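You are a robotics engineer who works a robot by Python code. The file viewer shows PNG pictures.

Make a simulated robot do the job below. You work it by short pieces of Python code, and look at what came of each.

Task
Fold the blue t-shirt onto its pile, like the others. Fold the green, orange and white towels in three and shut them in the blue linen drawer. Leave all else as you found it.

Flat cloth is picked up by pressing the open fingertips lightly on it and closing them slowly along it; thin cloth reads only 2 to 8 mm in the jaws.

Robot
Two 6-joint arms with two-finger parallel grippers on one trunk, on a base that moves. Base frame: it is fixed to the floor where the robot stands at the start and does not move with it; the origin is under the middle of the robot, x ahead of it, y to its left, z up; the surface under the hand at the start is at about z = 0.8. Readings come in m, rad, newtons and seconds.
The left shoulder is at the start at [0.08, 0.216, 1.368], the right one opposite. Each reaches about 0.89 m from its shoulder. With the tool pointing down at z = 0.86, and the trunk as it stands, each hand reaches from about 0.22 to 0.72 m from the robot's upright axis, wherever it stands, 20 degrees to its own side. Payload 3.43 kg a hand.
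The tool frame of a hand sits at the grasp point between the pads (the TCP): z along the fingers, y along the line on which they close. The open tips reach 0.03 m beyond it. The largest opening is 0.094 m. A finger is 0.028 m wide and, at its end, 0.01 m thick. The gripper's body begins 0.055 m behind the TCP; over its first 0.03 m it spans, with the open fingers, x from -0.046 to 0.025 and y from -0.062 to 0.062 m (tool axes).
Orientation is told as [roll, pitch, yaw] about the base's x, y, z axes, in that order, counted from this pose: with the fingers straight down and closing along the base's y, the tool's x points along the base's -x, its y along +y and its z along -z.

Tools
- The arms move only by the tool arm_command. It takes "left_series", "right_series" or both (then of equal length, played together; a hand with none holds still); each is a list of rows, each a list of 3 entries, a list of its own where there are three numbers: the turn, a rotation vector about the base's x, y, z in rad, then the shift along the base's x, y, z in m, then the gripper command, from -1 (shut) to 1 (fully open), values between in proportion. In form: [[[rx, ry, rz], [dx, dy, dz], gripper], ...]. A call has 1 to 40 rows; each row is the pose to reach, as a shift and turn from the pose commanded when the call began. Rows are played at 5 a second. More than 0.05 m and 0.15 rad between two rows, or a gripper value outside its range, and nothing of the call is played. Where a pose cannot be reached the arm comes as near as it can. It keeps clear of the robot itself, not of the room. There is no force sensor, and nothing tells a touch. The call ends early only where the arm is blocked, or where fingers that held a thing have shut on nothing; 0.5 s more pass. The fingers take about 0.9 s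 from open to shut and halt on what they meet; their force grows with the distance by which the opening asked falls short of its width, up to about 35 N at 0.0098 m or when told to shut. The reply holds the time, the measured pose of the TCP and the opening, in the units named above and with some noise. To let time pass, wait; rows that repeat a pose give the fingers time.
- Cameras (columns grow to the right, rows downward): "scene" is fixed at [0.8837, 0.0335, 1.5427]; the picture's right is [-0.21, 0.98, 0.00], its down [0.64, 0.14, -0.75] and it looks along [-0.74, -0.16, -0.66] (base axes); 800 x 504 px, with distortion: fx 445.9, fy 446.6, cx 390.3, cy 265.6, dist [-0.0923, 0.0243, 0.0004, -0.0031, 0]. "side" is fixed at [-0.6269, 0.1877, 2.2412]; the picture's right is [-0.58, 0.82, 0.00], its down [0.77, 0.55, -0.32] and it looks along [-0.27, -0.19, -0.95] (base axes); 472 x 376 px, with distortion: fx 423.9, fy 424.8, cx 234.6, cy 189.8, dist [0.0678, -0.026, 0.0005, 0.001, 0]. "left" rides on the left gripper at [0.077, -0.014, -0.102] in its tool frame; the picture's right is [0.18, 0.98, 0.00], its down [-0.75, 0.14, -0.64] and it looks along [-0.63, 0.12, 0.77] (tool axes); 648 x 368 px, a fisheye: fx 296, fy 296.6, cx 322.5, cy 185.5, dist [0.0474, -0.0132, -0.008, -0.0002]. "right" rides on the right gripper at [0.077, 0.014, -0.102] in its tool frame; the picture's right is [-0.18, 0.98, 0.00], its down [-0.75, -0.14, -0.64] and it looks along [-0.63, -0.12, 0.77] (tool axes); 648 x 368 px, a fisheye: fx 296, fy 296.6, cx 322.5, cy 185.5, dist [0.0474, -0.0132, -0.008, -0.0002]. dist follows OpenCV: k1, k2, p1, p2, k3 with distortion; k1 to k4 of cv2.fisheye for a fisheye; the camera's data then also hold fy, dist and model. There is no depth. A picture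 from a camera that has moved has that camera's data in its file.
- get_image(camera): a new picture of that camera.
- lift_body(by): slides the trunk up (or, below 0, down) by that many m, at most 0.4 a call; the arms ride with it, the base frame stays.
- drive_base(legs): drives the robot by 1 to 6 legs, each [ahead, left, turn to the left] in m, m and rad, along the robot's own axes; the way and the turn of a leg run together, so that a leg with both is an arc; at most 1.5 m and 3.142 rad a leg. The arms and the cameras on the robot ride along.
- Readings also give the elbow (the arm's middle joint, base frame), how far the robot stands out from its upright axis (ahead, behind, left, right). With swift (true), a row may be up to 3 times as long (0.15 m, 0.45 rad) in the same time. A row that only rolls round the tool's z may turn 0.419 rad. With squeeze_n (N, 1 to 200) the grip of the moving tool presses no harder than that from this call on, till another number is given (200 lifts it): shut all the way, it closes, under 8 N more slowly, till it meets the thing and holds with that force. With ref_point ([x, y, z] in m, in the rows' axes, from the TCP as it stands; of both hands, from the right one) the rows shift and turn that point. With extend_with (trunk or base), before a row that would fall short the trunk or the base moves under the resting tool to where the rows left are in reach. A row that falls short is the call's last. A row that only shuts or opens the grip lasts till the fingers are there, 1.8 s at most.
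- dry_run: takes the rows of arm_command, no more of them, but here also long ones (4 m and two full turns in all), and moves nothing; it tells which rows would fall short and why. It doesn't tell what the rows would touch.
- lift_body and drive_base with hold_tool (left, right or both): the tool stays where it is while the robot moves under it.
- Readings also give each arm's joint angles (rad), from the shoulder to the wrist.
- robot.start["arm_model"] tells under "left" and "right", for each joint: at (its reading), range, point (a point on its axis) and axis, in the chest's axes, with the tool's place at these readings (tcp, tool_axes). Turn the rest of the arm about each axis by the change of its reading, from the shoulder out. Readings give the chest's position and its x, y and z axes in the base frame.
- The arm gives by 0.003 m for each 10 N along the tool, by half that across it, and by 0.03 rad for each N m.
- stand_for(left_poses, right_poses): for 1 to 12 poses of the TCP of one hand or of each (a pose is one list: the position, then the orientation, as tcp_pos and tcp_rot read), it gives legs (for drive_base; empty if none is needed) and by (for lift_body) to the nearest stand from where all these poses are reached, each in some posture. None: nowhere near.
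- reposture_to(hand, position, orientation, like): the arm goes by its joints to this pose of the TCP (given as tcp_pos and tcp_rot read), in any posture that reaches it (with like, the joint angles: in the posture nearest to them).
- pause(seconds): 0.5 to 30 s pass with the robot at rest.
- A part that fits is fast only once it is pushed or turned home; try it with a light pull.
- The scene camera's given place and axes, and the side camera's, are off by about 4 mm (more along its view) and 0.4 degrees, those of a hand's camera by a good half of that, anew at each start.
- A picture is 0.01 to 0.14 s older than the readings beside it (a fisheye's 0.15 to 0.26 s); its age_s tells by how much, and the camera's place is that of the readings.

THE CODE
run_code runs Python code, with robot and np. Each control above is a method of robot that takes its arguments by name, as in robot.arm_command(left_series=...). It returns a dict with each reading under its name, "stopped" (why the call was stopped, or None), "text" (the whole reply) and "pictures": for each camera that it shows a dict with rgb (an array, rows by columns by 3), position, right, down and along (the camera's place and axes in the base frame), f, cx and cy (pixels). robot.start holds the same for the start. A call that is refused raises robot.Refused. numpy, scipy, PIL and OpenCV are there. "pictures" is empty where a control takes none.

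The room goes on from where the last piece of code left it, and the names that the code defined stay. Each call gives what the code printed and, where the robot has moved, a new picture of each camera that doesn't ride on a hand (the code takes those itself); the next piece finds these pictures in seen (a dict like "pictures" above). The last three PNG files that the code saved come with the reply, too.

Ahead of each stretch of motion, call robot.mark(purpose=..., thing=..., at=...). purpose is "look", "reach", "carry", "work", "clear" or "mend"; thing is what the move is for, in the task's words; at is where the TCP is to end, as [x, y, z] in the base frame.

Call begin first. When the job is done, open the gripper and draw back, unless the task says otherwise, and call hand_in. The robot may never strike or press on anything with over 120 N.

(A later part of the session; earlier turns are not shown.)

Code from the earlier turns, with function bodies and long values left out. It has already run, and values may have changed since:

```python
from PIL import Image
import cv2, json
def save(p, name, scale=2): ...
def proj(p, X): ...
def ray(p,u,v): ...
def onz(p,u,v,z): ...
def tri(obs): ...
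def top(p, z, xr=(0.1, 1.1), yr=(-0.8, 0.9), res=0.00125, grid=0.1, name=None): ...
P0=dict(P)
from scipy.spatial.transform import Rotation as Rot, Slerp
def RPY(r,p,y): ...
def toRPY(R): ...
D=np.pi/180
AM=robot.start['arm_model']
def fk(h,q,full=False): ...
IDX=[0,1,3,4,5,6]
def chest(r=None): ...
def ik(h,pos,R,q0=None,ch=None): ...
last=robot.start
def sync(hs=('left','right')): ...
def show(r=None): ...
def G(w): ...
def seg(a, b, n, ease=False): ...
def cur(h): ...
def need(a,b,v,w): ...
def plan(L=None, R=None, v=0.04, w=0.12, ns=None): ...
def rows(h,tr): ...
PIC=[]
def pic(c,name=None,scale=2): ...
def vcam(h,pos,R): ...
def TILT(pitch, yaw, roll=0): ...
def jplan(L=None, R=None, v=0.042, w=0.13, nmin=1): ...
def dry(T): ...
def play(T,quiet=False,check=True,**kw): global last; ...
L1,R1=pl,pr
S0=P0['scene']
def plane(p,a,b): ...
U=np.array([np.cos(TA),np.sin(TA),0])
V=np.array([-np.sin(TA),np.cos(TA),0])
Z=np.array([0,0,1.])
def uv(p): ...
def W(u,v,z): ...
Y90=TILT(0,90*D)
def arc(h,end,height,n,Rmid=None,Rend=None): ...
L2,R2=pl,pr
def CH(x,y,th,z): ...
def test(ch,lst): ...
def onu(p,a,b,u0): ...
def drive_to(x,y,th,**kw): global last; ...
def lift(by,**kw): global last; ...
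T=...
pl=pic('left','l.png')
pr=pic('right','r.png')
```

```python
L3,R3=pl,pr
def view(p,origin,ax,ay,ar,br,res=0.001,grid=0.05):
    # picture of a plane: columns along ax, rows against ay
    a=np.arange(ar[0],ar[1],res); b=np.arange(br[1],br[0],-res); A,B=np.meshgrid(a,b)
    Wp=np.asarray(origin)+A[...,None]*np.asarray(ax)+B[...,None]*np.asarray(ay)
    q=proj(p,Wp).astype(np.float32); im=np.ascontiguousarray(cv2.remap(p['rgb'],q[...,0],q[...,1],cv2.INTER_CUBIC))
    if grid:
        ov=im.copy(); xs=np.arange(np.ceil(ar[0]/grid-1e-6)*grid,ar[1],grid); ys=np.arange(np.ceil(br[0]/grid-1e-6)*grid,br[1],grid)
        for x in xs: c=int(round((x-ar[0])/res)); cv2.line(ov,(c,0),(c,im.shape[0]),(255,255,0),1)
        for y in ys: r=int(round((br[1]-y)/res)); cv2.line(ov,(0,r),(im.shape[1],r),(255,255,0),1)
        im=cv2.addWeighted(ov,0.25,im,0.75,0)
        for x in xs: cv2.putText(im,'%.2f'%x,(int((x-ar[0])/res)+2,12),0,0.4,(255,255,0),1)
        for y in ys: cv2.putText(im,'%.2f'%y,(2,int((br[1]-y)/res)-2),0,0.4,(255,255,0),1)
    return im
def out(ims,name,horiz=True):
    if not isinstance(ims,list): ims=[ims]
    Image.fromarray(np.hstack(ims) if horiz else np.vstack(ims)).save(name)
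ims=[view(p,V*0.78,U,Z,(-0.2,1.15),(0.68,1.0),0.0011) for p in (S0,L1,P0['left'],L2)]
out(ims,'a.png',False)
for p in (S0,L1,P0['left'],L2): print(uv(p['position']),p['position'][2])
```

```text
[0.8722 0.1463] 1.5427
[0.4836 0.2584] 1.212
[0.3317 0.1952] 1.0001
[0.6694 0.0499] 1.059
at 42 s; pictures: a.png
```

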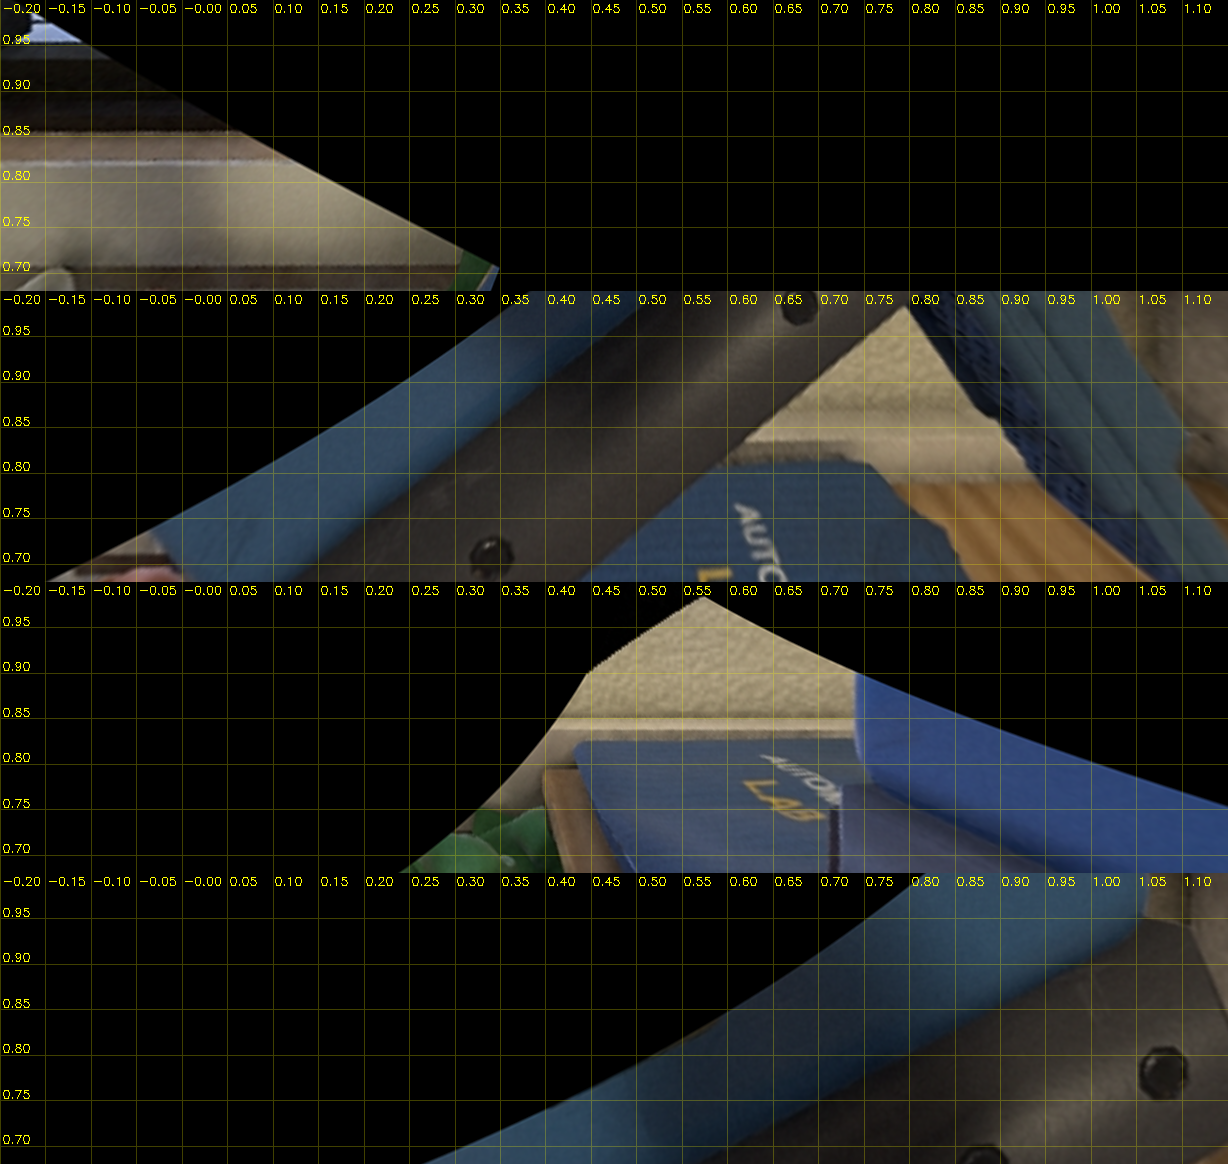

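```python
def RX(a): return Rot.from_euler('x',a).as_matrix()
def RY(a): return Rot.from_euler('y',a).as_matrix()
def RZ(a): return Rot.from_euler('z',a).as_matrix()
def spheres(h,q,ch):
    pos,Rt,pts=fk(h,q,True); S=[]
    for a,b,r,n in [(pts[1],pts[3],0.055,7),(pts[3],pts[5],0.045,8),(pts[5],pos-Rt[:,2]*0.11,0.042,3)]:
        for s in np.linspace(0,1,n): S.append(np.r_[a*(1-s)+b*s,r])
    cy=-0.014 if h=='left' else 0.014
    for l,r in [((-0.003,0.036,-0.078),0.028),((-0.003,-0.036,-0.078),0.028),((-0.025,0,-0.085),0.028),((0.08,cy,-0.106),0.022),((0,0,-0.03),0.02),((0,0,0.01),0.018)]:
        S.append(np.r_[pos+Rt@np.array(l),r])
    S=np.array(S); S[:,:3]=ch[0]+S[:,:3]@ch[1].T; return S
def gap(A,B): return (np.linalg.norm(A[:,None,:3]-B[None,:,:3],axis=2)-A[:,None,3]-B[None,:,3]).min()
def envgap(S):
    # boxes in table axes: u0,u1,v0,v1,z0,z1 ; the last two spheres are the fingers
    B={'table':(0.398,1.12,-0.44,0.76,0.62,0.80),'pile':(0.42,0.78,0.46,0.745,0.8,0.84),'shelf':(0.826,1.12,-0.45,0.8,1.21,1.7),'wall':(-2,2,0.815,1,0,3),'duct':(-2,2,0.765,1,0.72,0.84),
       'cart':(-0.2,0.385,0.42,0.77,0,0.79),'side':(0.62,1.12,-1.2,-0.455,0,0.855),'back':(1.11,2,-2,2,0,3)}
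    S=S[:-2]; P=np.c_[S[:,:3]@U,S[:,:3]@V,S[:,2]]; best=(9,'')
    for k,b in B.items():
        lo=np.array(b[0::2]); hi=np.array(b[1::2]); d=np.linalg.norm(np.maximum(0,np.maximum(lo-P,P-hi)),axis=1)-S[:,3]
        if d.min()<best[0]: best=(d.min(),k)
    return best
RG={h:np.array(AM[h]['range'])[IDX] for h in AM}
def margin(h,q):
    m=np.minimum(q[IDX]-RG[h][:,0],RG[h][:,1]-q[IDX]); m[2]=min(m[2],q[3]-0.3); return m.min()
def evalpath(ch,L,R,q0=None,verbose=False):
    qs={'left':np.array(last['left_joint angles']),'right':np.array(last['right_joint angles'])} if q0 is None else dict(q0)
    worst=dict(err=0,marg=9,gap=9,env=(9,''))
    for a,b in zip(L,R):
        S={}
        for h,x in (('left',a),('right',b)):
            q,e=ik(h,x[0],x[1],q0=qs[h],ch=ch); qs[h]=q; S[h]=spheres(h,q,ch)
            worst['err']=max(worst['err'],e); worst['marg']=min(worst['marg'],margin(h,q)); worst['env']=min(worst['env'],envgap(S[h]))
            if verbose: print(h,np.round(x[0],3),np.round(q,2),'%.3f'%e,'%.3f %s'%envgap(S[h]),end=' | ')
        g=gap(S['left'],S['right']); worst['gap']=min(worst['gap'],g)
        if verbose: print('gap %.3f'%g)
    worst['q']=qs
    return worst
def fmt(w): return 'err %.3f marg %.2f gap %.3f env %.3f %s'%(w['err'],w['marg'],w['gap'],*w['env'])
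def tipTCP(tip,R): return np.asarray(tip)-R[:,2]*0.03
def pairpath(keys,xl,xr):
    return [[(tipTCP([x,y,z],RX(f*D)@Y90),RX(f*D)@Y90) for y,z,f in keys] for x in (xl,xr)]
K1=[(0.18,0.815,-40),(0.20,0.90,-5),(0.23,1.0,25),(0.25,1.10,50)]
K2=[(0.25,1.10,50),(0.1,1.0,56),(-0.05,0.92,60),(-0.15,0.86,62)]
import itertools,time
t0=time.time()
res=[]
for y,th,z in itertools.product((0.04,-0.04,-0.12),(20,35,50),(1.3,1.37,1.44)):
    x=(0.195+0.128*y)/0.9918
    w=evalpath(CH(x,y,th*D,z),*pairpath(K1,0.535,0.70)); res.append((w['err'],y,th,z,fmt(w)))
for r in sorted(res)[:12]: print(r[1:])
print(time.time()-t0)
```

```text
(-0.04, 50, 1.44, 'err 0.009 marg -0.08 gap 0.026 env 0.059 table')
(-0.12, 50, 1.37, 'err 0.022 marg -0.08 gap 0.024 env 0.059 table')
(-0.04, 50, 1.37, 'err 0.032 marg 0.00 gap -0.001 env 0.059 table')
(0.04, 50, 1.44, 'err 0.033 marg 0.00 gap 0.006 env 0.059 table')
(-0.04, 35, 1.44, 'err 0.041 marg -0.08 gap 0.028 env 0.059 table')
(-0.12, 50, 1.3, 'err 0.047 marg 0.00 gap 0.012 env 0.059 table')
(-0.04, 35, 1.37, 'err 0.047 marg -0.08 gap 0.017 env 0.059 table')
(-0.12, 50, 1.44, 'err 0.049 marg -0.08 gap 0.032 env 0.063 table')
(0.04, 50, 1.37, 'err 0.051 marg 0.00 gap -0.023 env 0.046 table')
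(0.04, 35, 1.44, 'err 0.054 marg -0.08 gap 0.017 env 0.059 table')
(-0.04, 20, 1.37, 'err 0.058 marg -0.08 gap 0.026 env 0.059 table')
(-0.12, 35, 1.37, 'err 0.058 marg -0.08 gap 0.030 env 0.059 table')
6.317148208618164
at 42 s; pictures: none, as the robot has not moved
```

```python
for y,th,z in [(-0.04,50,1.44),(-0.10,50,1.40)]:
    x=(0.195+0.128*y)/0.9918
    print(y,th,z); evalpath(CH(x,y,th*D,z),*pairpath(K1,0.535,0.70),verbose=True)
```

```text
-0.04 50 1.44
left [0.535 0.199 0.838] [-0.51  0.49  0.    0.74  0.65 -1.52  1.08] 0.000 0.059 table | right [0.7   0.199 0.838] [-0.12  0.77  0.    0.22 -0.36 -1.57 -0.48] 0.009 0.065 table | gap 0.034
left [0.535 0.203 0.93 ] [-0.74  0.3   0.    1.48  0.09 -1.79  1.46] 0.000 0.179 table | right [0.7   0.203 0.93 ] [ 0.01  0.26  0.    1.54 -0.06 -1.86 -0.73] 0.000 0.132 shelf | gap 0.026
left [0.535 0.217 1.027] [-0.94  0.34  0.    1.67 -0.48 -1.99  1.43] 0.000 0.267 shelf | right [0.7   0.217 1.027] [ 0.17  0.15  0.    1.95  0.34 -1.79 -0.74] 0.000 0.103 shelf | gap 0.029
left [0.535 0.227 1.119] [-1.07  0.38  0.    1.72 -1.01 -2.01  1.25] 0.008 0.257 shelf | right [0.7   0.227 1.119] [ 0.3   0.1   0.    2.13  0.7  -1.64 -0.72] 0.000 0.096 shelf | gap 0.026
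-0.1 50 1.4
left [0.535 0.199 0.838] [-0.41  0.55  0.    0.76  0.62 -1.65  1.05] 0.000 0.059 table | right [0.7   0.199 0.838] [-0.17  0.87  0.    0.22 -0.33 -1.62 -0.47] 0.022 0.073 table | gap 0.030
left [0.535 0.203 0.93 ] [-0.62  0.37  0.    1.5   0.09 -1.89  1.34] 0.000 0.179 table | right [0.7   0.203 0.93 ] [-0.05  0.42  0.    1.42 -0.06 -1.91 -0.66] 0.000 0.132 shelf | gap 0.028
left [0.535 0.217 1.027] [-0.81  0.39  0.    1.72 -0.49 -2.01  1.27] 0.005 0.264 table | right [0.7   0.217 1.027] [ 0.07  0.31  0.    1.85  0.31 -1.83 -0.64] 0.000 0.103 shelf | gap 0.037
left [0.535 0.227 1.119] [-0.94  0.45  0.    1.77 -1.01 -2.01  1.08] 0.001 0.256 shelf | right [0.7   0.227 1.119] [ 0.18  0.27  0.    2.06  0.63 -1.66 -0.6 ] 0.000 0.096 shelf | gap 0.037
at 42 s; pictures: none, as the robot has not moved
```

```python
def OR(f,p=0): return RY(p*D)@RX(f*D)@Y90
def pairpath(keys,xl,xr):
    return [[(tipTCP([x,k[0],k[1]],OR(k[2],k[3+i])),OR(k[2],k[3+i])) for k in keys] for i,x in enumerate((xl,xr))]
K1=[(0.18,0.815,-35,0,0),(0.20,0.90,-5,-6,0),(0.23,1.0,25,-15,-5),(0.25,1.09,52,-22,-10)]
res=[]
for y,th,z in itertools.product((0.0,-0.04,-0.08),(40,50,58),(1.36,1.40,1.44)):
    x=(0.195+0.128*y)/0.9918
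    w=evalpath(CH(x,y,th*D,z),*pairpath(K1,0.535,0.70)); res.append((round(w['err'],3),-min(w['marg'],0.1),-w['gap'],y,th,z,fmt(w)))
for r in sorted(res)[:8]: print(r[3:])
K2=[(0.25,1.09,52,-22,-10),(0.1,1.0,56,-15,-5),(-0.05,0.92,60,-5,0),(-0.17,0.86,62,0,0)]
res=[]
for y,th,z,u in itertools.product((-0.3,-0.36,-0.42,-0.48),(40,55),(1.33,1.40),(0.1,0.17)):
    x=(u+0.128*y)/0.9918
    w=evalpath(CH(x,y,th*D,z),*pairpath(K2,0.535,0.70)); res.append((round(w['err'],3),-min(w['marg'],0.1),-w['gap'],u,y,th,z,fmt(w)))
for r in sorted(res)[:10]: print(r[3:])
```

```text
(-0.04, 50, 1.44, 'err 0.000 marg 0.15 gap 0.032 env 0.067 table')
(-0.04, 58, 1.44, 'err 0.000 marg 0.12 gap 0.024 env 0.067 table')
(0.0, 50, 1.44, 'err 0.000 marg 0.12 gap 0.021 env 0.067 table')
(0.0, 58, 1.44, 'err 0.000 marg 0.10 gap 0.012 env 0.067 table')
(-0.08, 50, 1.4, 'err 0.000 marg 0.05 gap 0.029 env 0.067 table')
(0.0, 40, 1.44, 'err 0.000 marg 0.05 gap 0.029 env 0.067 table')
(-0.08, 58, 1.4, 'err 0.000 marg 0.03 gap 0.020 env 0.067 table')
(-0.04, 50, 1.4, 'err 0.000 marg 0.03 gap 0.017 env 0.067 table')
(0.17, -0.42, 55, 1.33, 'err 0.000 marg 0.29 gap -0.040 env 0.031 table')
(0.17, -0.36, 40, 1.33, 'err 0.000 marg 0.11 gap -0.043 env 0.031 table')
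(0.17, -0.3, 40, 1.33, 'err 0.000 marg 0.08 gap -0.065 env 0.031 table')
(0.17, -0.36, 55, 1.33, 'err 0.000 marg 0.08 gap -0.063 env 0.031 table')
(0.17, -0.36, 40, 1.4, 'err 0.005 marg -0.08 gap -0.030 env 0.031 table')
(0.17, -0.3, 55, 1.33, 'err 0.009 marg -0.08 gap -0.077 env 0.031 table')
(0.17, -0.3, 40, 1.4, 'err 0.017 marg -0.08 gap -0.053 env 0.031 table')
(0.17, -0.42, 55, 1.4, 'err 0.020 marg -0.08 gap -0.027 env 0.031 table')
(0.1, -0.3, 40, 1.33, 'err 0.025 marg -0.08 gap -0.058 env 0.031 table')
(0.17, -0.36, 55, 1.4, 'err 0.026 marg -0.08 gap -0.050 env 0.031 table')
at 42 s; pictures: none, as the robot has not moved
```

```python
def pp(keys,xl=0.543,xr=0.691):
    # keys: y, z of the fingertips, left roll, left pitch, right roll, right pitch
    return [[(tipTCP([x,k[0],k[1]],OR(k[2+2*i],k[3+2*i])),OR(k[2+2*i],k[3+2*i])) for k in keys] for i,x in enumerate((xl,xr))]
K1=[(0.16,0.815,-45,0,-28,0),(0.23,0.90,-12,-4,8,0),(0.33,1.0,20,-12,40,-3),(0.45,1.08,42,-18,62,-5)]
K2=[(0.25,1.08,42,-18,62,-5),(0.15,1.02,46,-12,66,-3),(0.05,0.93,49,-5,68,0),(-0.01,0.855,50,0,68,0)]
res=[]
for y,th,z in itertools.product((0.04,0.0,-0.04),(10,20,30,40),(1.34,1.39,1.44)):
    x=(0.195+0.128*y)/0.9918
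    w=evalpath(CH(x,y,th*D,z),*pp(K1)); w2=evalpath(CH(x-0.02,y-0.2,th*D,z),*pp(K2),q0=w['q'])
    res.append((round(max(w['err'],w2['err']),3),-min(w['gap'],w2['gap']),y,th,z,fmt(w),fmt(w2)))
for r in sorted(res)[:12]: print(r[2:])
```

```text
(-0.04, 30, 1.39, 'err 0.000 marg 0.01 gap 0.026 env 0.051 table', 'err 0.000 marg 0.12 gap 0.011 env 0.010 table')
(-0.04, 40, 1.39, 'err 0.000 marg 0.05 gap 0.026 env 0.051 table', 'err 0.000 marg 0.17 gap 0.004 env 0.010 table')
(-0.04, 40, 1.44, 'err 0.000 marg 0.20 gap 0.026 env 0.051 table', 'err 0.000 marg 0.27 gap -0.000 env 0.010 table')
(0.0, 30, 1.44, 'err 0.000 marg 0.13 gap 0.026 env 0.051 table', 'err 0.000 marg 0.15 gap -0.005 env 0.010 table')
(0.0, 40, 1.39, 'err 0.000 marg 0.01 gap 0.026 env 0.051 table', 'err 0.000 marg 0.11 gap -0.010 env 0.010 table')
(0.04, 20, 1.44, 'err 0.000 marg 0.08 gap 0.026 env 0.051 table', 'err 0.000 marg 0.03 gap -0.011 env 0.010 table')
(0.0, 40, 1.44, 'err 0.000 marg 0.16 gap 0.026 env 0.051 table', 'err 0.000 marg 0.21 gap -0.014 env 0.010 table')
(0.04, 30, 1.44, 'err 0.000 marg 0.09 gap 0.026 env 0.051 table', 'err 0.000 marg 0.09 gap -0.018 env 0.010 table')
(0.04, 40, 1.44, 'err 0.000 marg 0.12 gap 0.026 env 0.051 table', 'err 0.000 marg 0.16 gap -0.028 env 0.010 table')
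(0.0, 30, 1.39, 'err 0.004 marg 0.00 gap 0.026 env 0.051 table', 'err 0.000 marg 0.05 gap -0.001 env 0.010 table')
(0.04, 40, 1.39, 'err 0.004 marg 0.00 gap 0.021 env 0.051 table', 'err 0.000 marg 0.05 gap -0.024 env 0.010 table')
(0.0, 20, 1.39, 'err 0.007 marg 0.00 gap 0.026 env 0.051 table', 'err 0.000 marg 0.00 gap 0.004 env 0.010 table')
at 42 s; pictures: none, as the robot has not moved
```

```python
def crop(p,box,s=5,gain=1.0):
    a=p['rgb'][box[1]:box[3],box[0]:box[2]].astype(float)
    a=255*np.clip(a/255*gain,0,1)**0.8
    return cv2.resize(a.astype(np.uint8),None,fx=s,fy=s,interpolation=cv2.INTER_CUBIC)
out(crop(P0['left'],(370,0,620,190),5,1.8),'a.png')
out(crop(PIC[11],(130,0,500,70),4,1.5),'b.png')
ims=[top(p,0.2,xr=(-0.45,0.55),yr=(-0.5,0.5),res=0.002) for p in (PIC[10],PIC[11],L1)]
out(ims,'c.png')
```

```text
at 42 s; pictures: a.png, b.png, c.png
```

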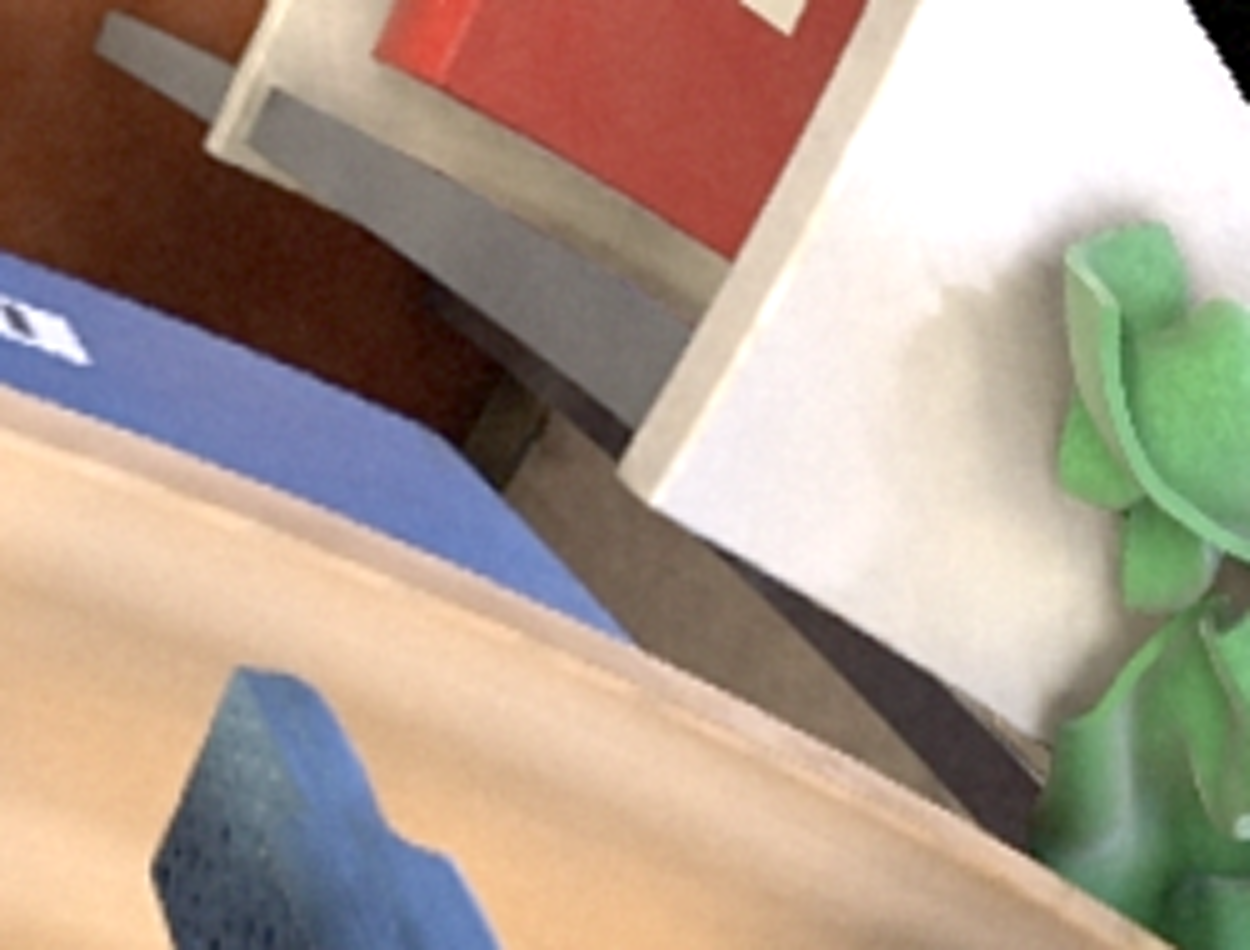

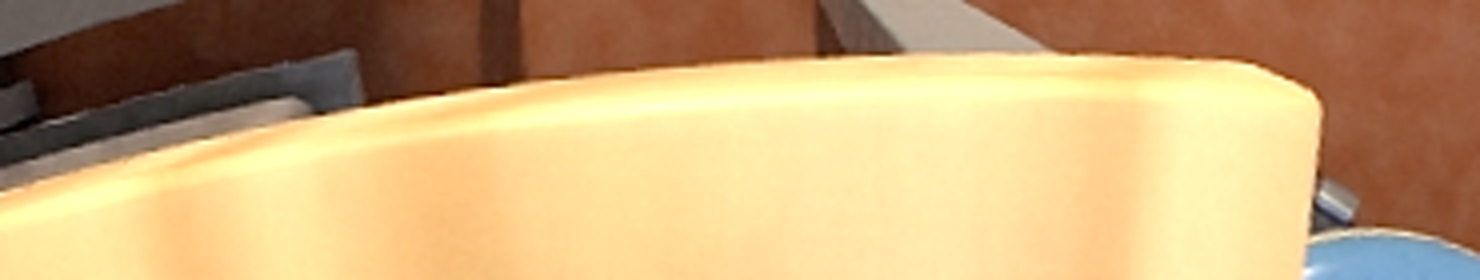

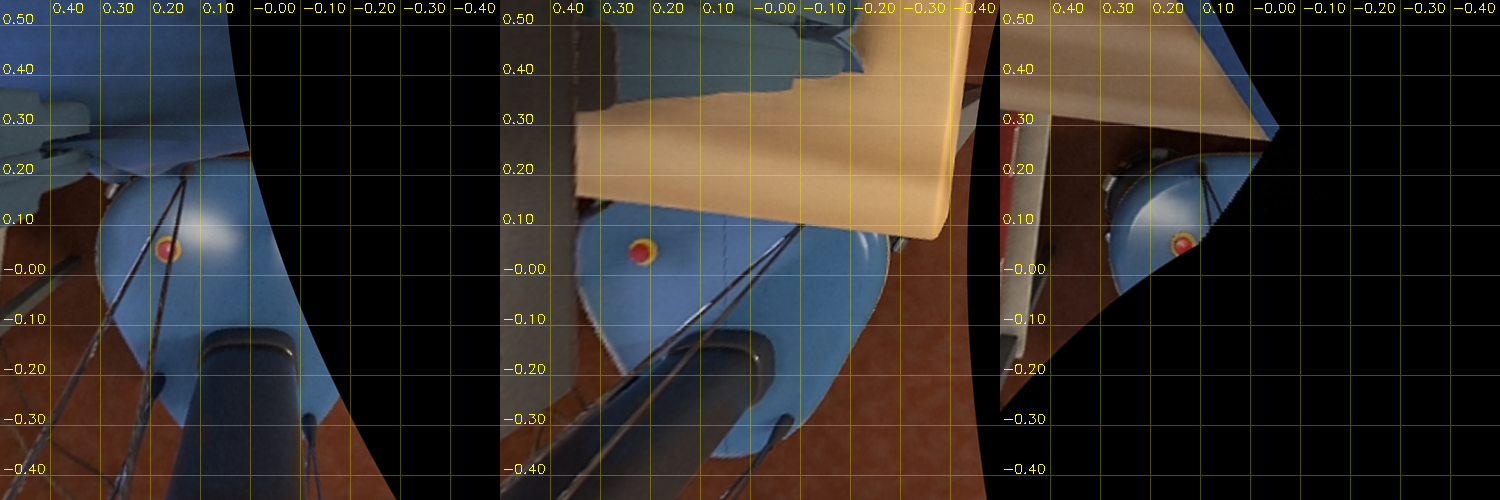

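```python
def basegap(x,y,th):
    c=np.array([x,y,0]); Rb=RZ(th); o={}
    cs=[c+Rb@np.array([0.11,0.168,0]),c+Rb@np.array([0.11,-0.168,0]),c+Rb@np.array([-0.2,0,0])]
    pts=np.array([uv(cs[i]*(1-s)+cs[(i+1)%3]*s) for i in range(3) for s in np.linspace(0,1,8)])
    def bx(b): 
        lo=np.array(b[0::2]); hi=np.array(b[1::2]); return np.linalg.norm(np.maximum(0,np.maximum(lo-pts,pts-hi)),axis=1).min()-0.138
    o['leg']=bx((0.41,0.46,-0.43,-0.375)); o['cart']=bx((-0.22,0.385,0.42,0.8))
    o['cable']=0.375-max(uv(c+Rb@np.array([0.125,s*0.11,0]))[0] for s in (1,-1))
    return {k:round(float(v),3) for k,v in o.items()}
K1=[(0.16,0.815,-48,0,-28,0),(0.23,0.90,-15,-4,8,0),(0.33,1.0,15,-12,40,-3),(0.45,1.08,38,-18,62,-5)]
res=[]
for y,th,z,dy,u in itertools.product((0.06,0.02),(12,22,32,42),(1.37,1.43),(-0.2,-0.24),(0.16,0.19)):
    x=(u+0.128*y)/0.9918
    b1=basegap(x,y,th*D); b2=basegap(x,y+dy,th*D)
    if min(min(b1.values()),min(b2.values()))<0.02: continue
    K2=[(0.45+dy,1.08,38,-18,62,-5),(0.13,1.01,42,-12,66,-3),(0.0,0.855,44,0,68,0)]
    w=evalpath(CH(x,y,th*D,z),*pp(K1)); w2=evalpath(CH(x,y+dy,th*D,z),*pp(K2),q0=w['q'])
    res.append((round(max(w['err'],w2['err']),3),-min(w['gap'],w2['gap']),u,y,th,z,dy,fmt(w),fmt(w2),b1,b2))
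for r in sorted(res,key=lambda r:r[:2])[:10]: print(r[2:])
```

```text
(0.16, 0.02, 32, 1.43, -0.2, 'err 0.000 marg 0.09 gap 0.029 env 0.045 table', 'err 0.000 marg 0.15 gap 0.008 env 0.010 table', {'leg': 0.222, 'cart': 0.041, 'cable': 0.049}, {'leg': 0.023, 'cart': 0.24, 'cable': 0.023})
(0.16, 0.02, 42, 1.43, -0.2, 'err 0.000 marg 0.13 gap 0.029 env 0.045 table', 'err 0.000 marg 0.20 gap -0.001 env 0.010 table', {'leg': 0.244, 'cart': 0.048, 'cable': 0.05}, {'leg': 0.05, 'cart': 0.247, 'cable': 0.025})
(0.16, 0.02, 42, 1.37, -0.2, 'err 0.007 marg 0.00 gap 0.021 env 0.045 table', 'err 0.000 marg 0.08 gap 0.010 env 0.010 table', {'leg': 0.244, 'cart': 0.048, 'cable': 0.05}, {'leg': 0.05, 'cart': 0.247, 'cable': 0.025})
(0.16, 0.02, 32, 1.37, -0.2, 'err 0.015 marg 0.00 gap 0.029 env 0.045 table', 'err 0.000 marg 0.02 gap 0.019 env 0.010 table', {'leg': 0.222, 'cart': 0.041, 'cable': 0.049}, {'leg': 0.023, 'cart': 0.24, 'cable': 0.023})
at 42 s; pictures: none, as the robot has not moved
```

```python
def cornerTCP(c,R,s):
    # TCP for the finger's low corner (tool x = s*0.014) at c
    return np.asarray(c,float)-R@np.array([s*0.014,0,0.03])
robot.mark(purpose='reach',thing='blue t-shirt, both shoulders',at=[0.52,0.18,0.84])
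drive_to(0.164,0.02,35*D)
RL=OR(-48); RR=OR(-28)
gl=cornerTCP([0.521,0.170,0.805],RL,-1); gr=cornerTCP([0.713,0.170,0.805],RR,-1); print(gl,gr)
T=jplan(L=(gl+[0,0.01,0.05],RL,G(0.05)),R=(gr+[0,0.01,0.05],RR,G(0.05)),v=0.035)
print(len(T['left']),fmt(evalpath(chest(),T['left'],T['right'])),dry(T))
```

```text
t 44.6 stopped None base [0.1625, 0.0195, 0.614] chest z 1.4381
  left [0.3866, 0.3707, 1.0317] [-2.180e+01 -1.000e-01  1.326e+02] w 0.0398 q [-0.286, -0.232, 0.0, 2.389, -0.155, -1.805, 1.922] err [0. 0. 0.]
  right [0.765, 0.0619, 1.0129] [ -9.9   0.  132.6] w 0.0398 q [0.246, 0.225, 0.0, 1.854, 0.066, -1.918, -1.92] err [0. 0. 0.]
[0.521      0.18292652 0.83547795] [0.713      0.17172288 0.83806103]
12 err 0.000 marg 0.10 gap 0.062 env 0.047 shelf every row is in reach
at 45 s; pictures: scene, side
```

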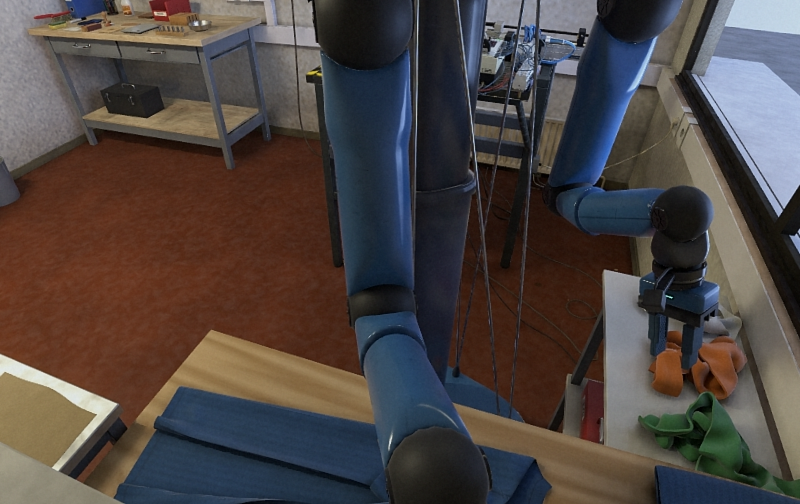

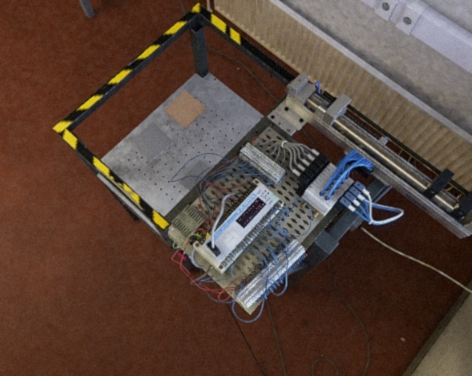

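```python
L4=pic('left'); R4=pic('right')
play(T)
pl=pic('left'); pr=pic('right')
ims=[top(p,0.807,xr=(0.43,0.82),yr=(0.0,0.3),res=0.0006,grid=0.05) for p in (pl,pr)]
out(ims,'a.png')
save(L4,'l.png'); save(R4,'r.png')
```

```text
t 47.5 stopped None base [0.1624, 0.0197, 0.612] chest z 1.4381
  left [0.5205, 0.1939, 0.8856] [-0.2 48.1 89.8] w 0.0499 q [-0.37, 0.22, 0.0, 1.246, 0.813, -1.677, 1.328] err [-0.5  1.   0.1]
  right [0.7121, 0.1829, 0.8886] [ 0.1 28.1 89.9] w 0.0488 q [-0.211, 0.543, 0.0, 0.901, -0.333, -1.805, -0.763] err [-0.9  1.2  0.5]
at 47 s; pictures: scene, side, a.png, l.png, r.png
```

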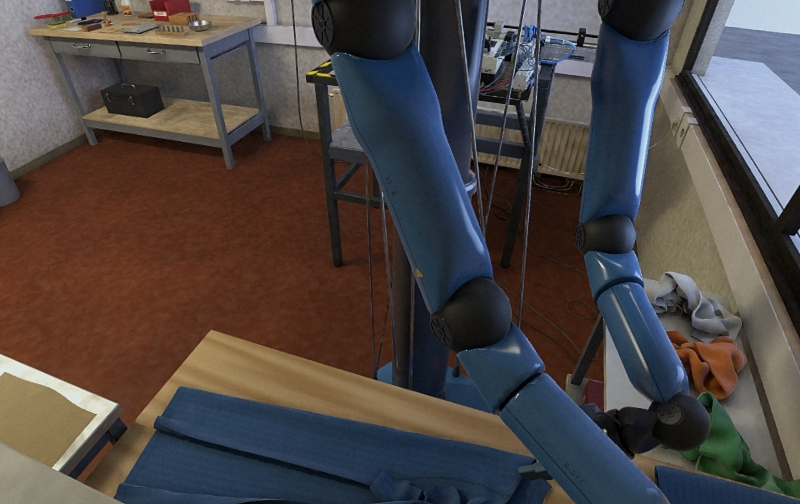

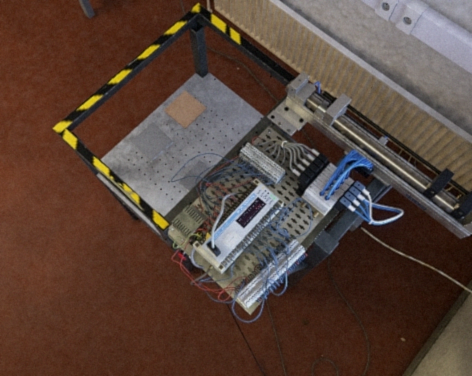

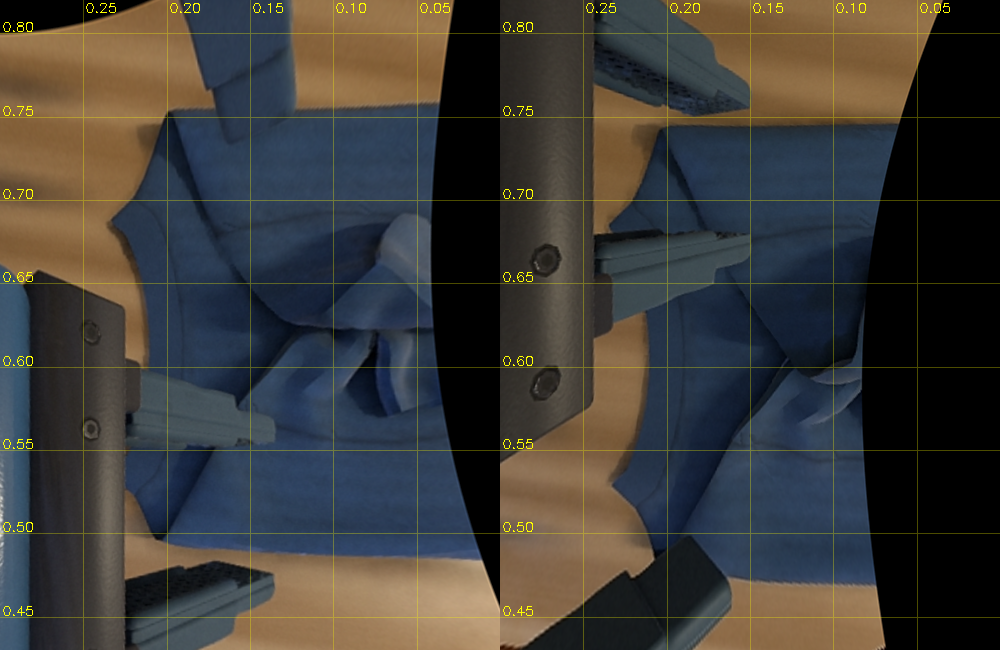

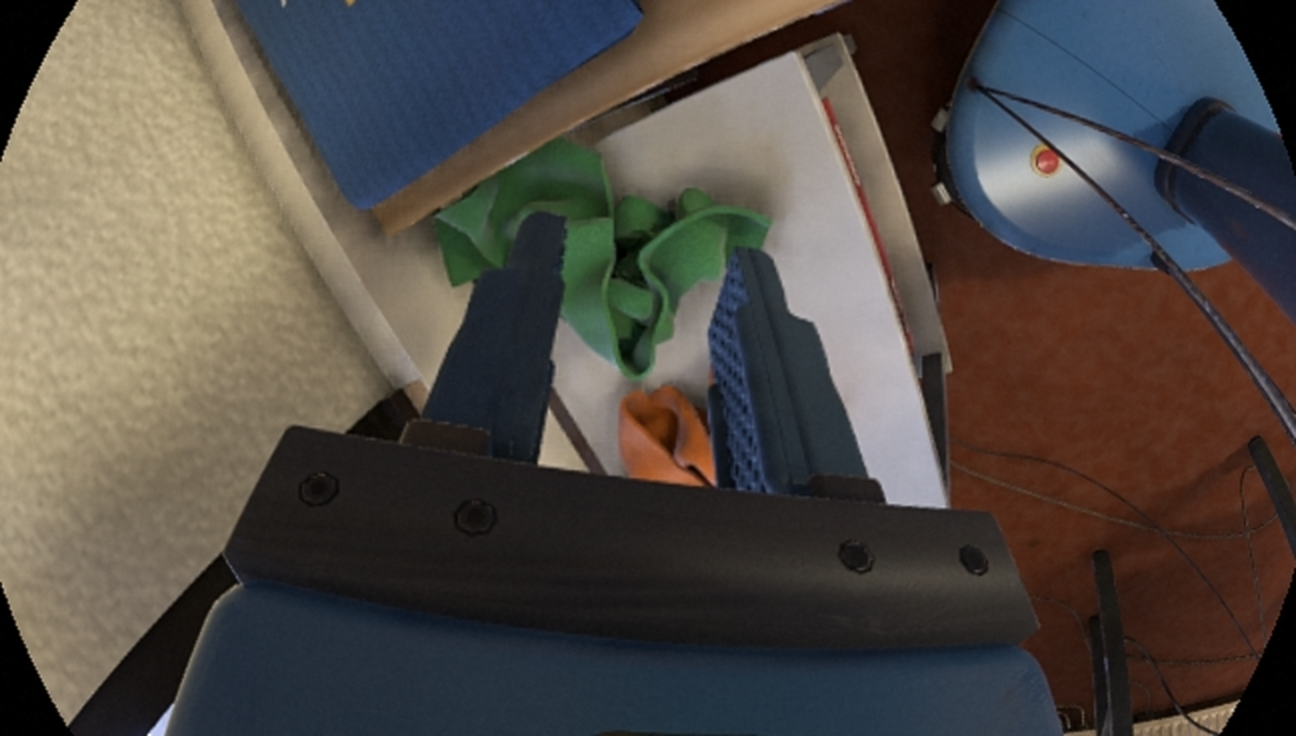

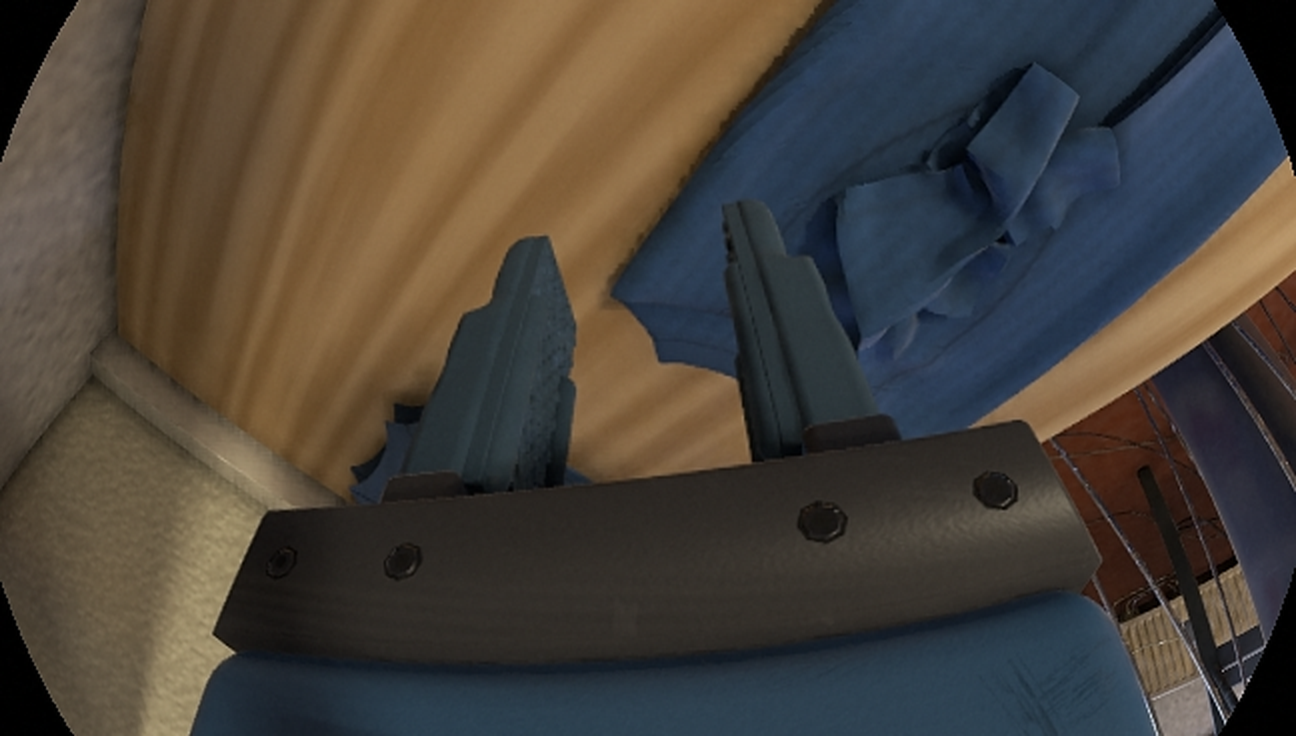

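```python
gl=cornerTCP([0.521,0.163,0.802],RL,-1); gr=cornerTCP([0.713,0.165,0.802],RR,-1)
T=plan(L=[(gl+[0,0,0.012],None,None),(gl,None,None)],R=[(gr+[0,0,0.012],None,None),(gr,None,None)],v=[0.022,0.006])
play(T)
```

```text
t 49.0 stopped None base [0.1624, 0.0197, 0.612] chest z 1.4383
  left [0.5207, 0.1764, 0.8347] [-0.2 48.2 89.9] w 0.0499 q [-0.408, 0.267, 0.0, 1.009, 0.82, -1.52, 1.216] err [-0.3  0.5  2.2]
  right [0.7122, 0.1675, 0.8375] [-0.1 28.  89.8] w 0.0488 q [-0.192, 0.583, 0.0, 0.658, -0.332, -1.606, -0.712] err [-0.8  0.8  2.4]
at 49 s; pictures: scene, side
```

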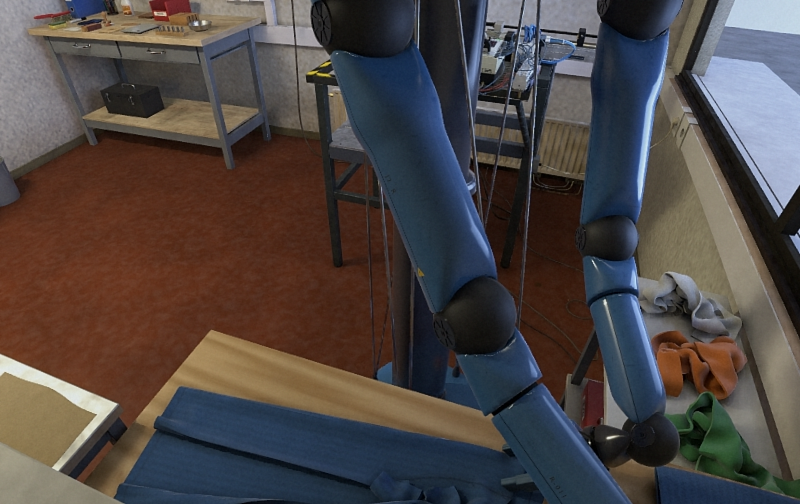

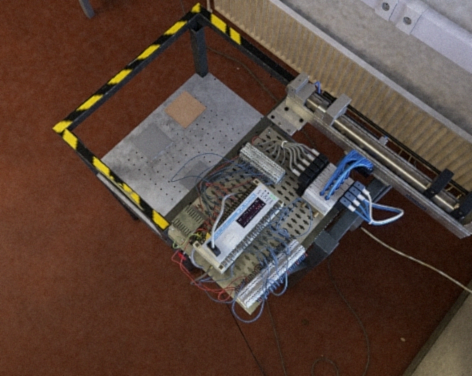

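```python
T=plan(L=[(gl+[0.020,0,0],None,-1),(None,None,None)],R=[(gr-[0.020,0,0],None,-1),(None,None,None)],ns=[8,1])
play(T)
pl=pic('left','l.png'); pr=pic('right','r.png')
```

```text
t 51.5 stopped None base [0.1625, 0.0197, 0.612] chest z 1.4381
  left [0.5402, 0.1768, 0.8348] [-0.4 48.2 89.6] w 0.0062 q [-0.417, 0.339, 0.0, 0.902, 0.824, -1.492, 1.192] err [-0.8  0.9  2.3]
  right [0.6927, 0.1676, 0.8377] [ 0.  28.  89.8] w 0.0066 q [-0.218, 0.513, 0.0, 0.782, -0.321, -1.667, -0.707] err [-0.3  0.9  2.6]
at 52 s; pictures: scene, side, l.png, r.png
```

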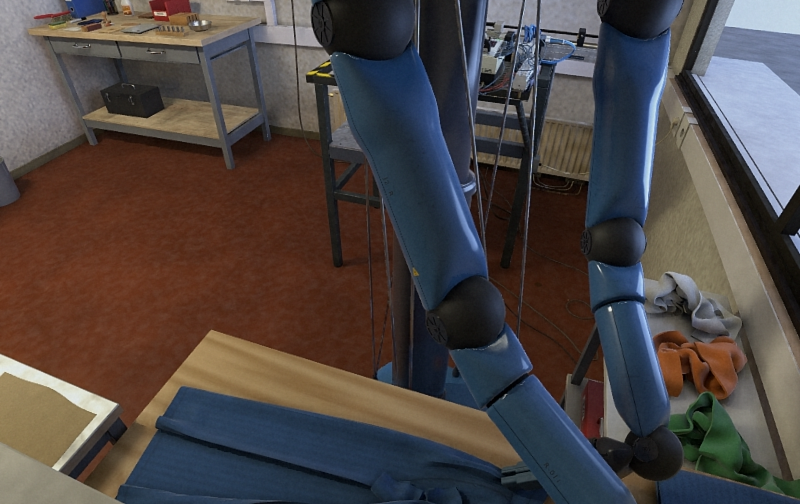

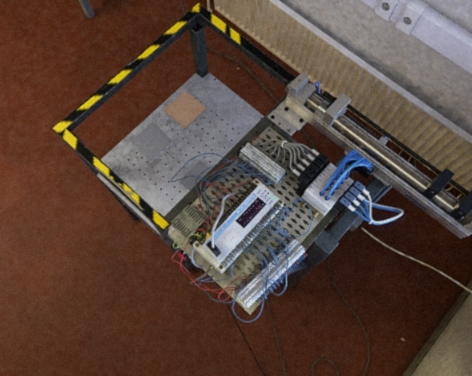

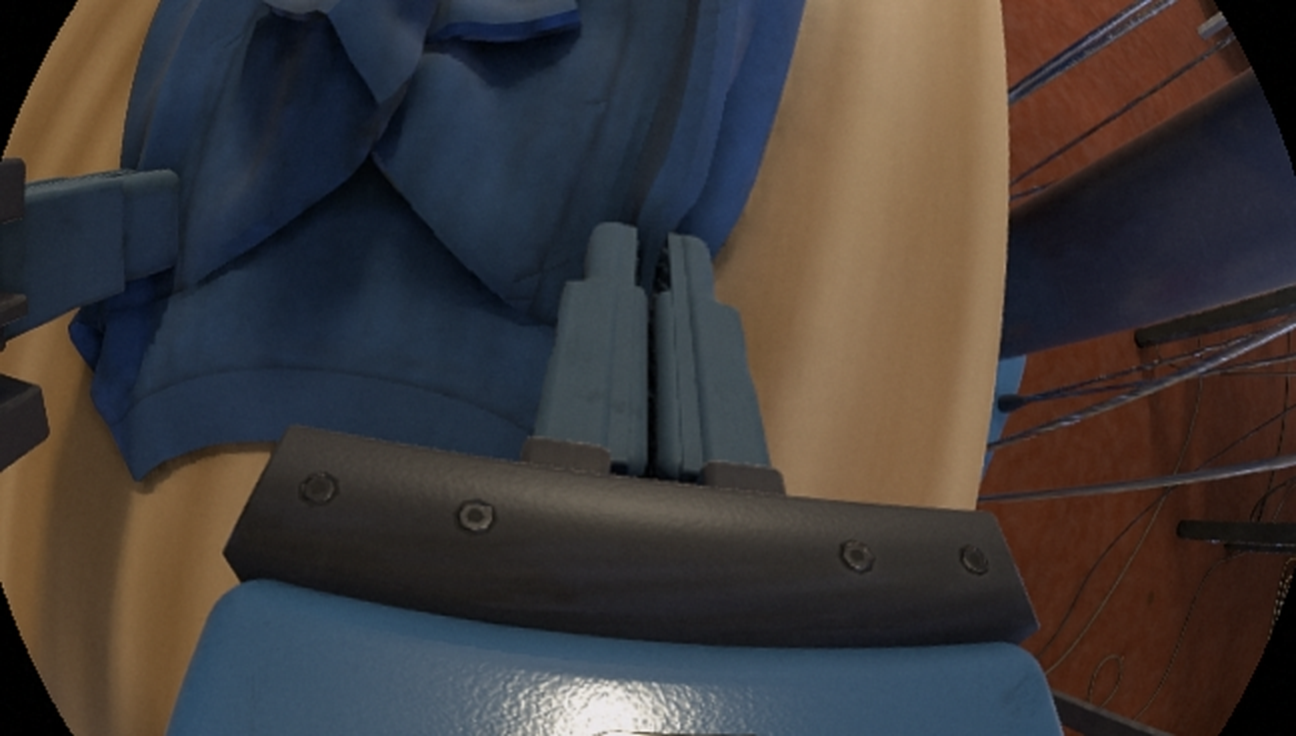

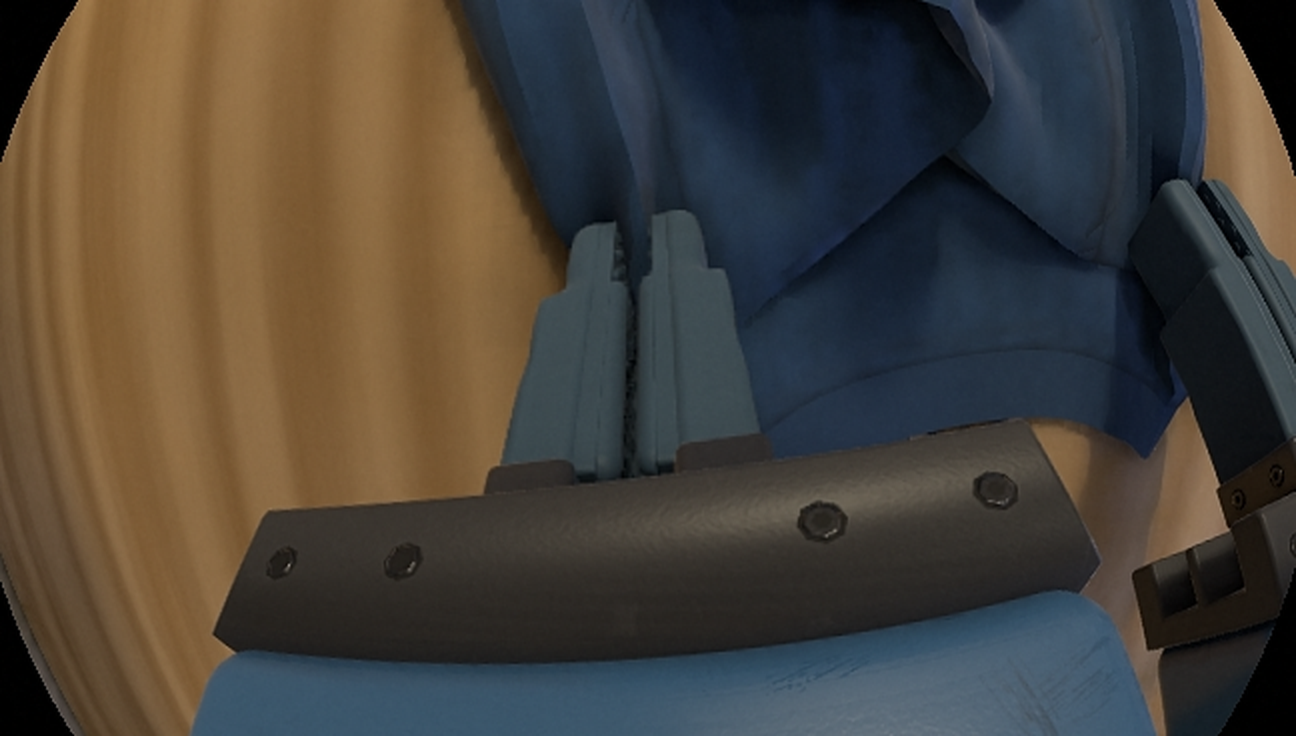

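```python
from scipy.interpolate import PchipInterpolator
def foldtraj(keys,n,xl=0.541,xr=0.693,ts=None):
    keys=np.array(keys,float); t=np.linspace(0,1,len(keys)) if ts is None else ts
    f=PchipInterpolator(t,keys,axis=0); T={'left':[],'right':[]}
    for s in np.arange(1,n+1)/n:
        k=f(s)
        for i,(h,x) in enumerate((('left',xl),('right',xr))):
            Rm=OR(k[2+2*i],k[3+2*i]); T[h].append((cornerTCP([x,k[0],k[1]],Rm,-1),Rm,-1))
    return T
K1=[(0.164,0.802,-48,0,-28,0),(0.21,0.885,-17,-4,5,0),(0.31,0.99,15,-12,38,-3),(0.45,1.09,38,-18,62,-5)]
T=foldtraj(K1,22)
print(fmt(evalpath(chest(),T['left'][::3],T['right'][::3])),dry(T))
robot.mark(purpose='work',thing='blue t-shirt: fold it in half',at=[0.541,0.0,0.86])
play(T)
pl=pic('left','l.png'); pr=pic('right','r.png'); ps=pic('scene')
top(ps,0.806,xr=(0.35,0.8),yr=(-0.4,0.6),res=0.0008,grid=0.05,name='a.png')
```

```text
err 0.000 marg 0.14 gap 0.033 env 0.059 table every row is in reach
t 56.5 stopped None base [0.1624, 0.0197, 0.612] chest z 1.4381
  left [0.5361, 0.4219, 1.1037] [-22.1 -35.9 103.4] w 0.0051 q [-0.478, 0.211, 0.0, 2.023, -0.632, -1.78, 1.262] err [-0.3  1.4 -0.6]
  right [0.6921, 0.4184, 1.0922] [-10.4 -61.7  99.3] w 0.0066 q [-0.195, 0.377, 0.0, 1.541, 0.719, -1.084, -0.873] err [-0.7  1.5  0.5]
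at 57 s; pictures: scene, side, l.png, r.png, a.png
```

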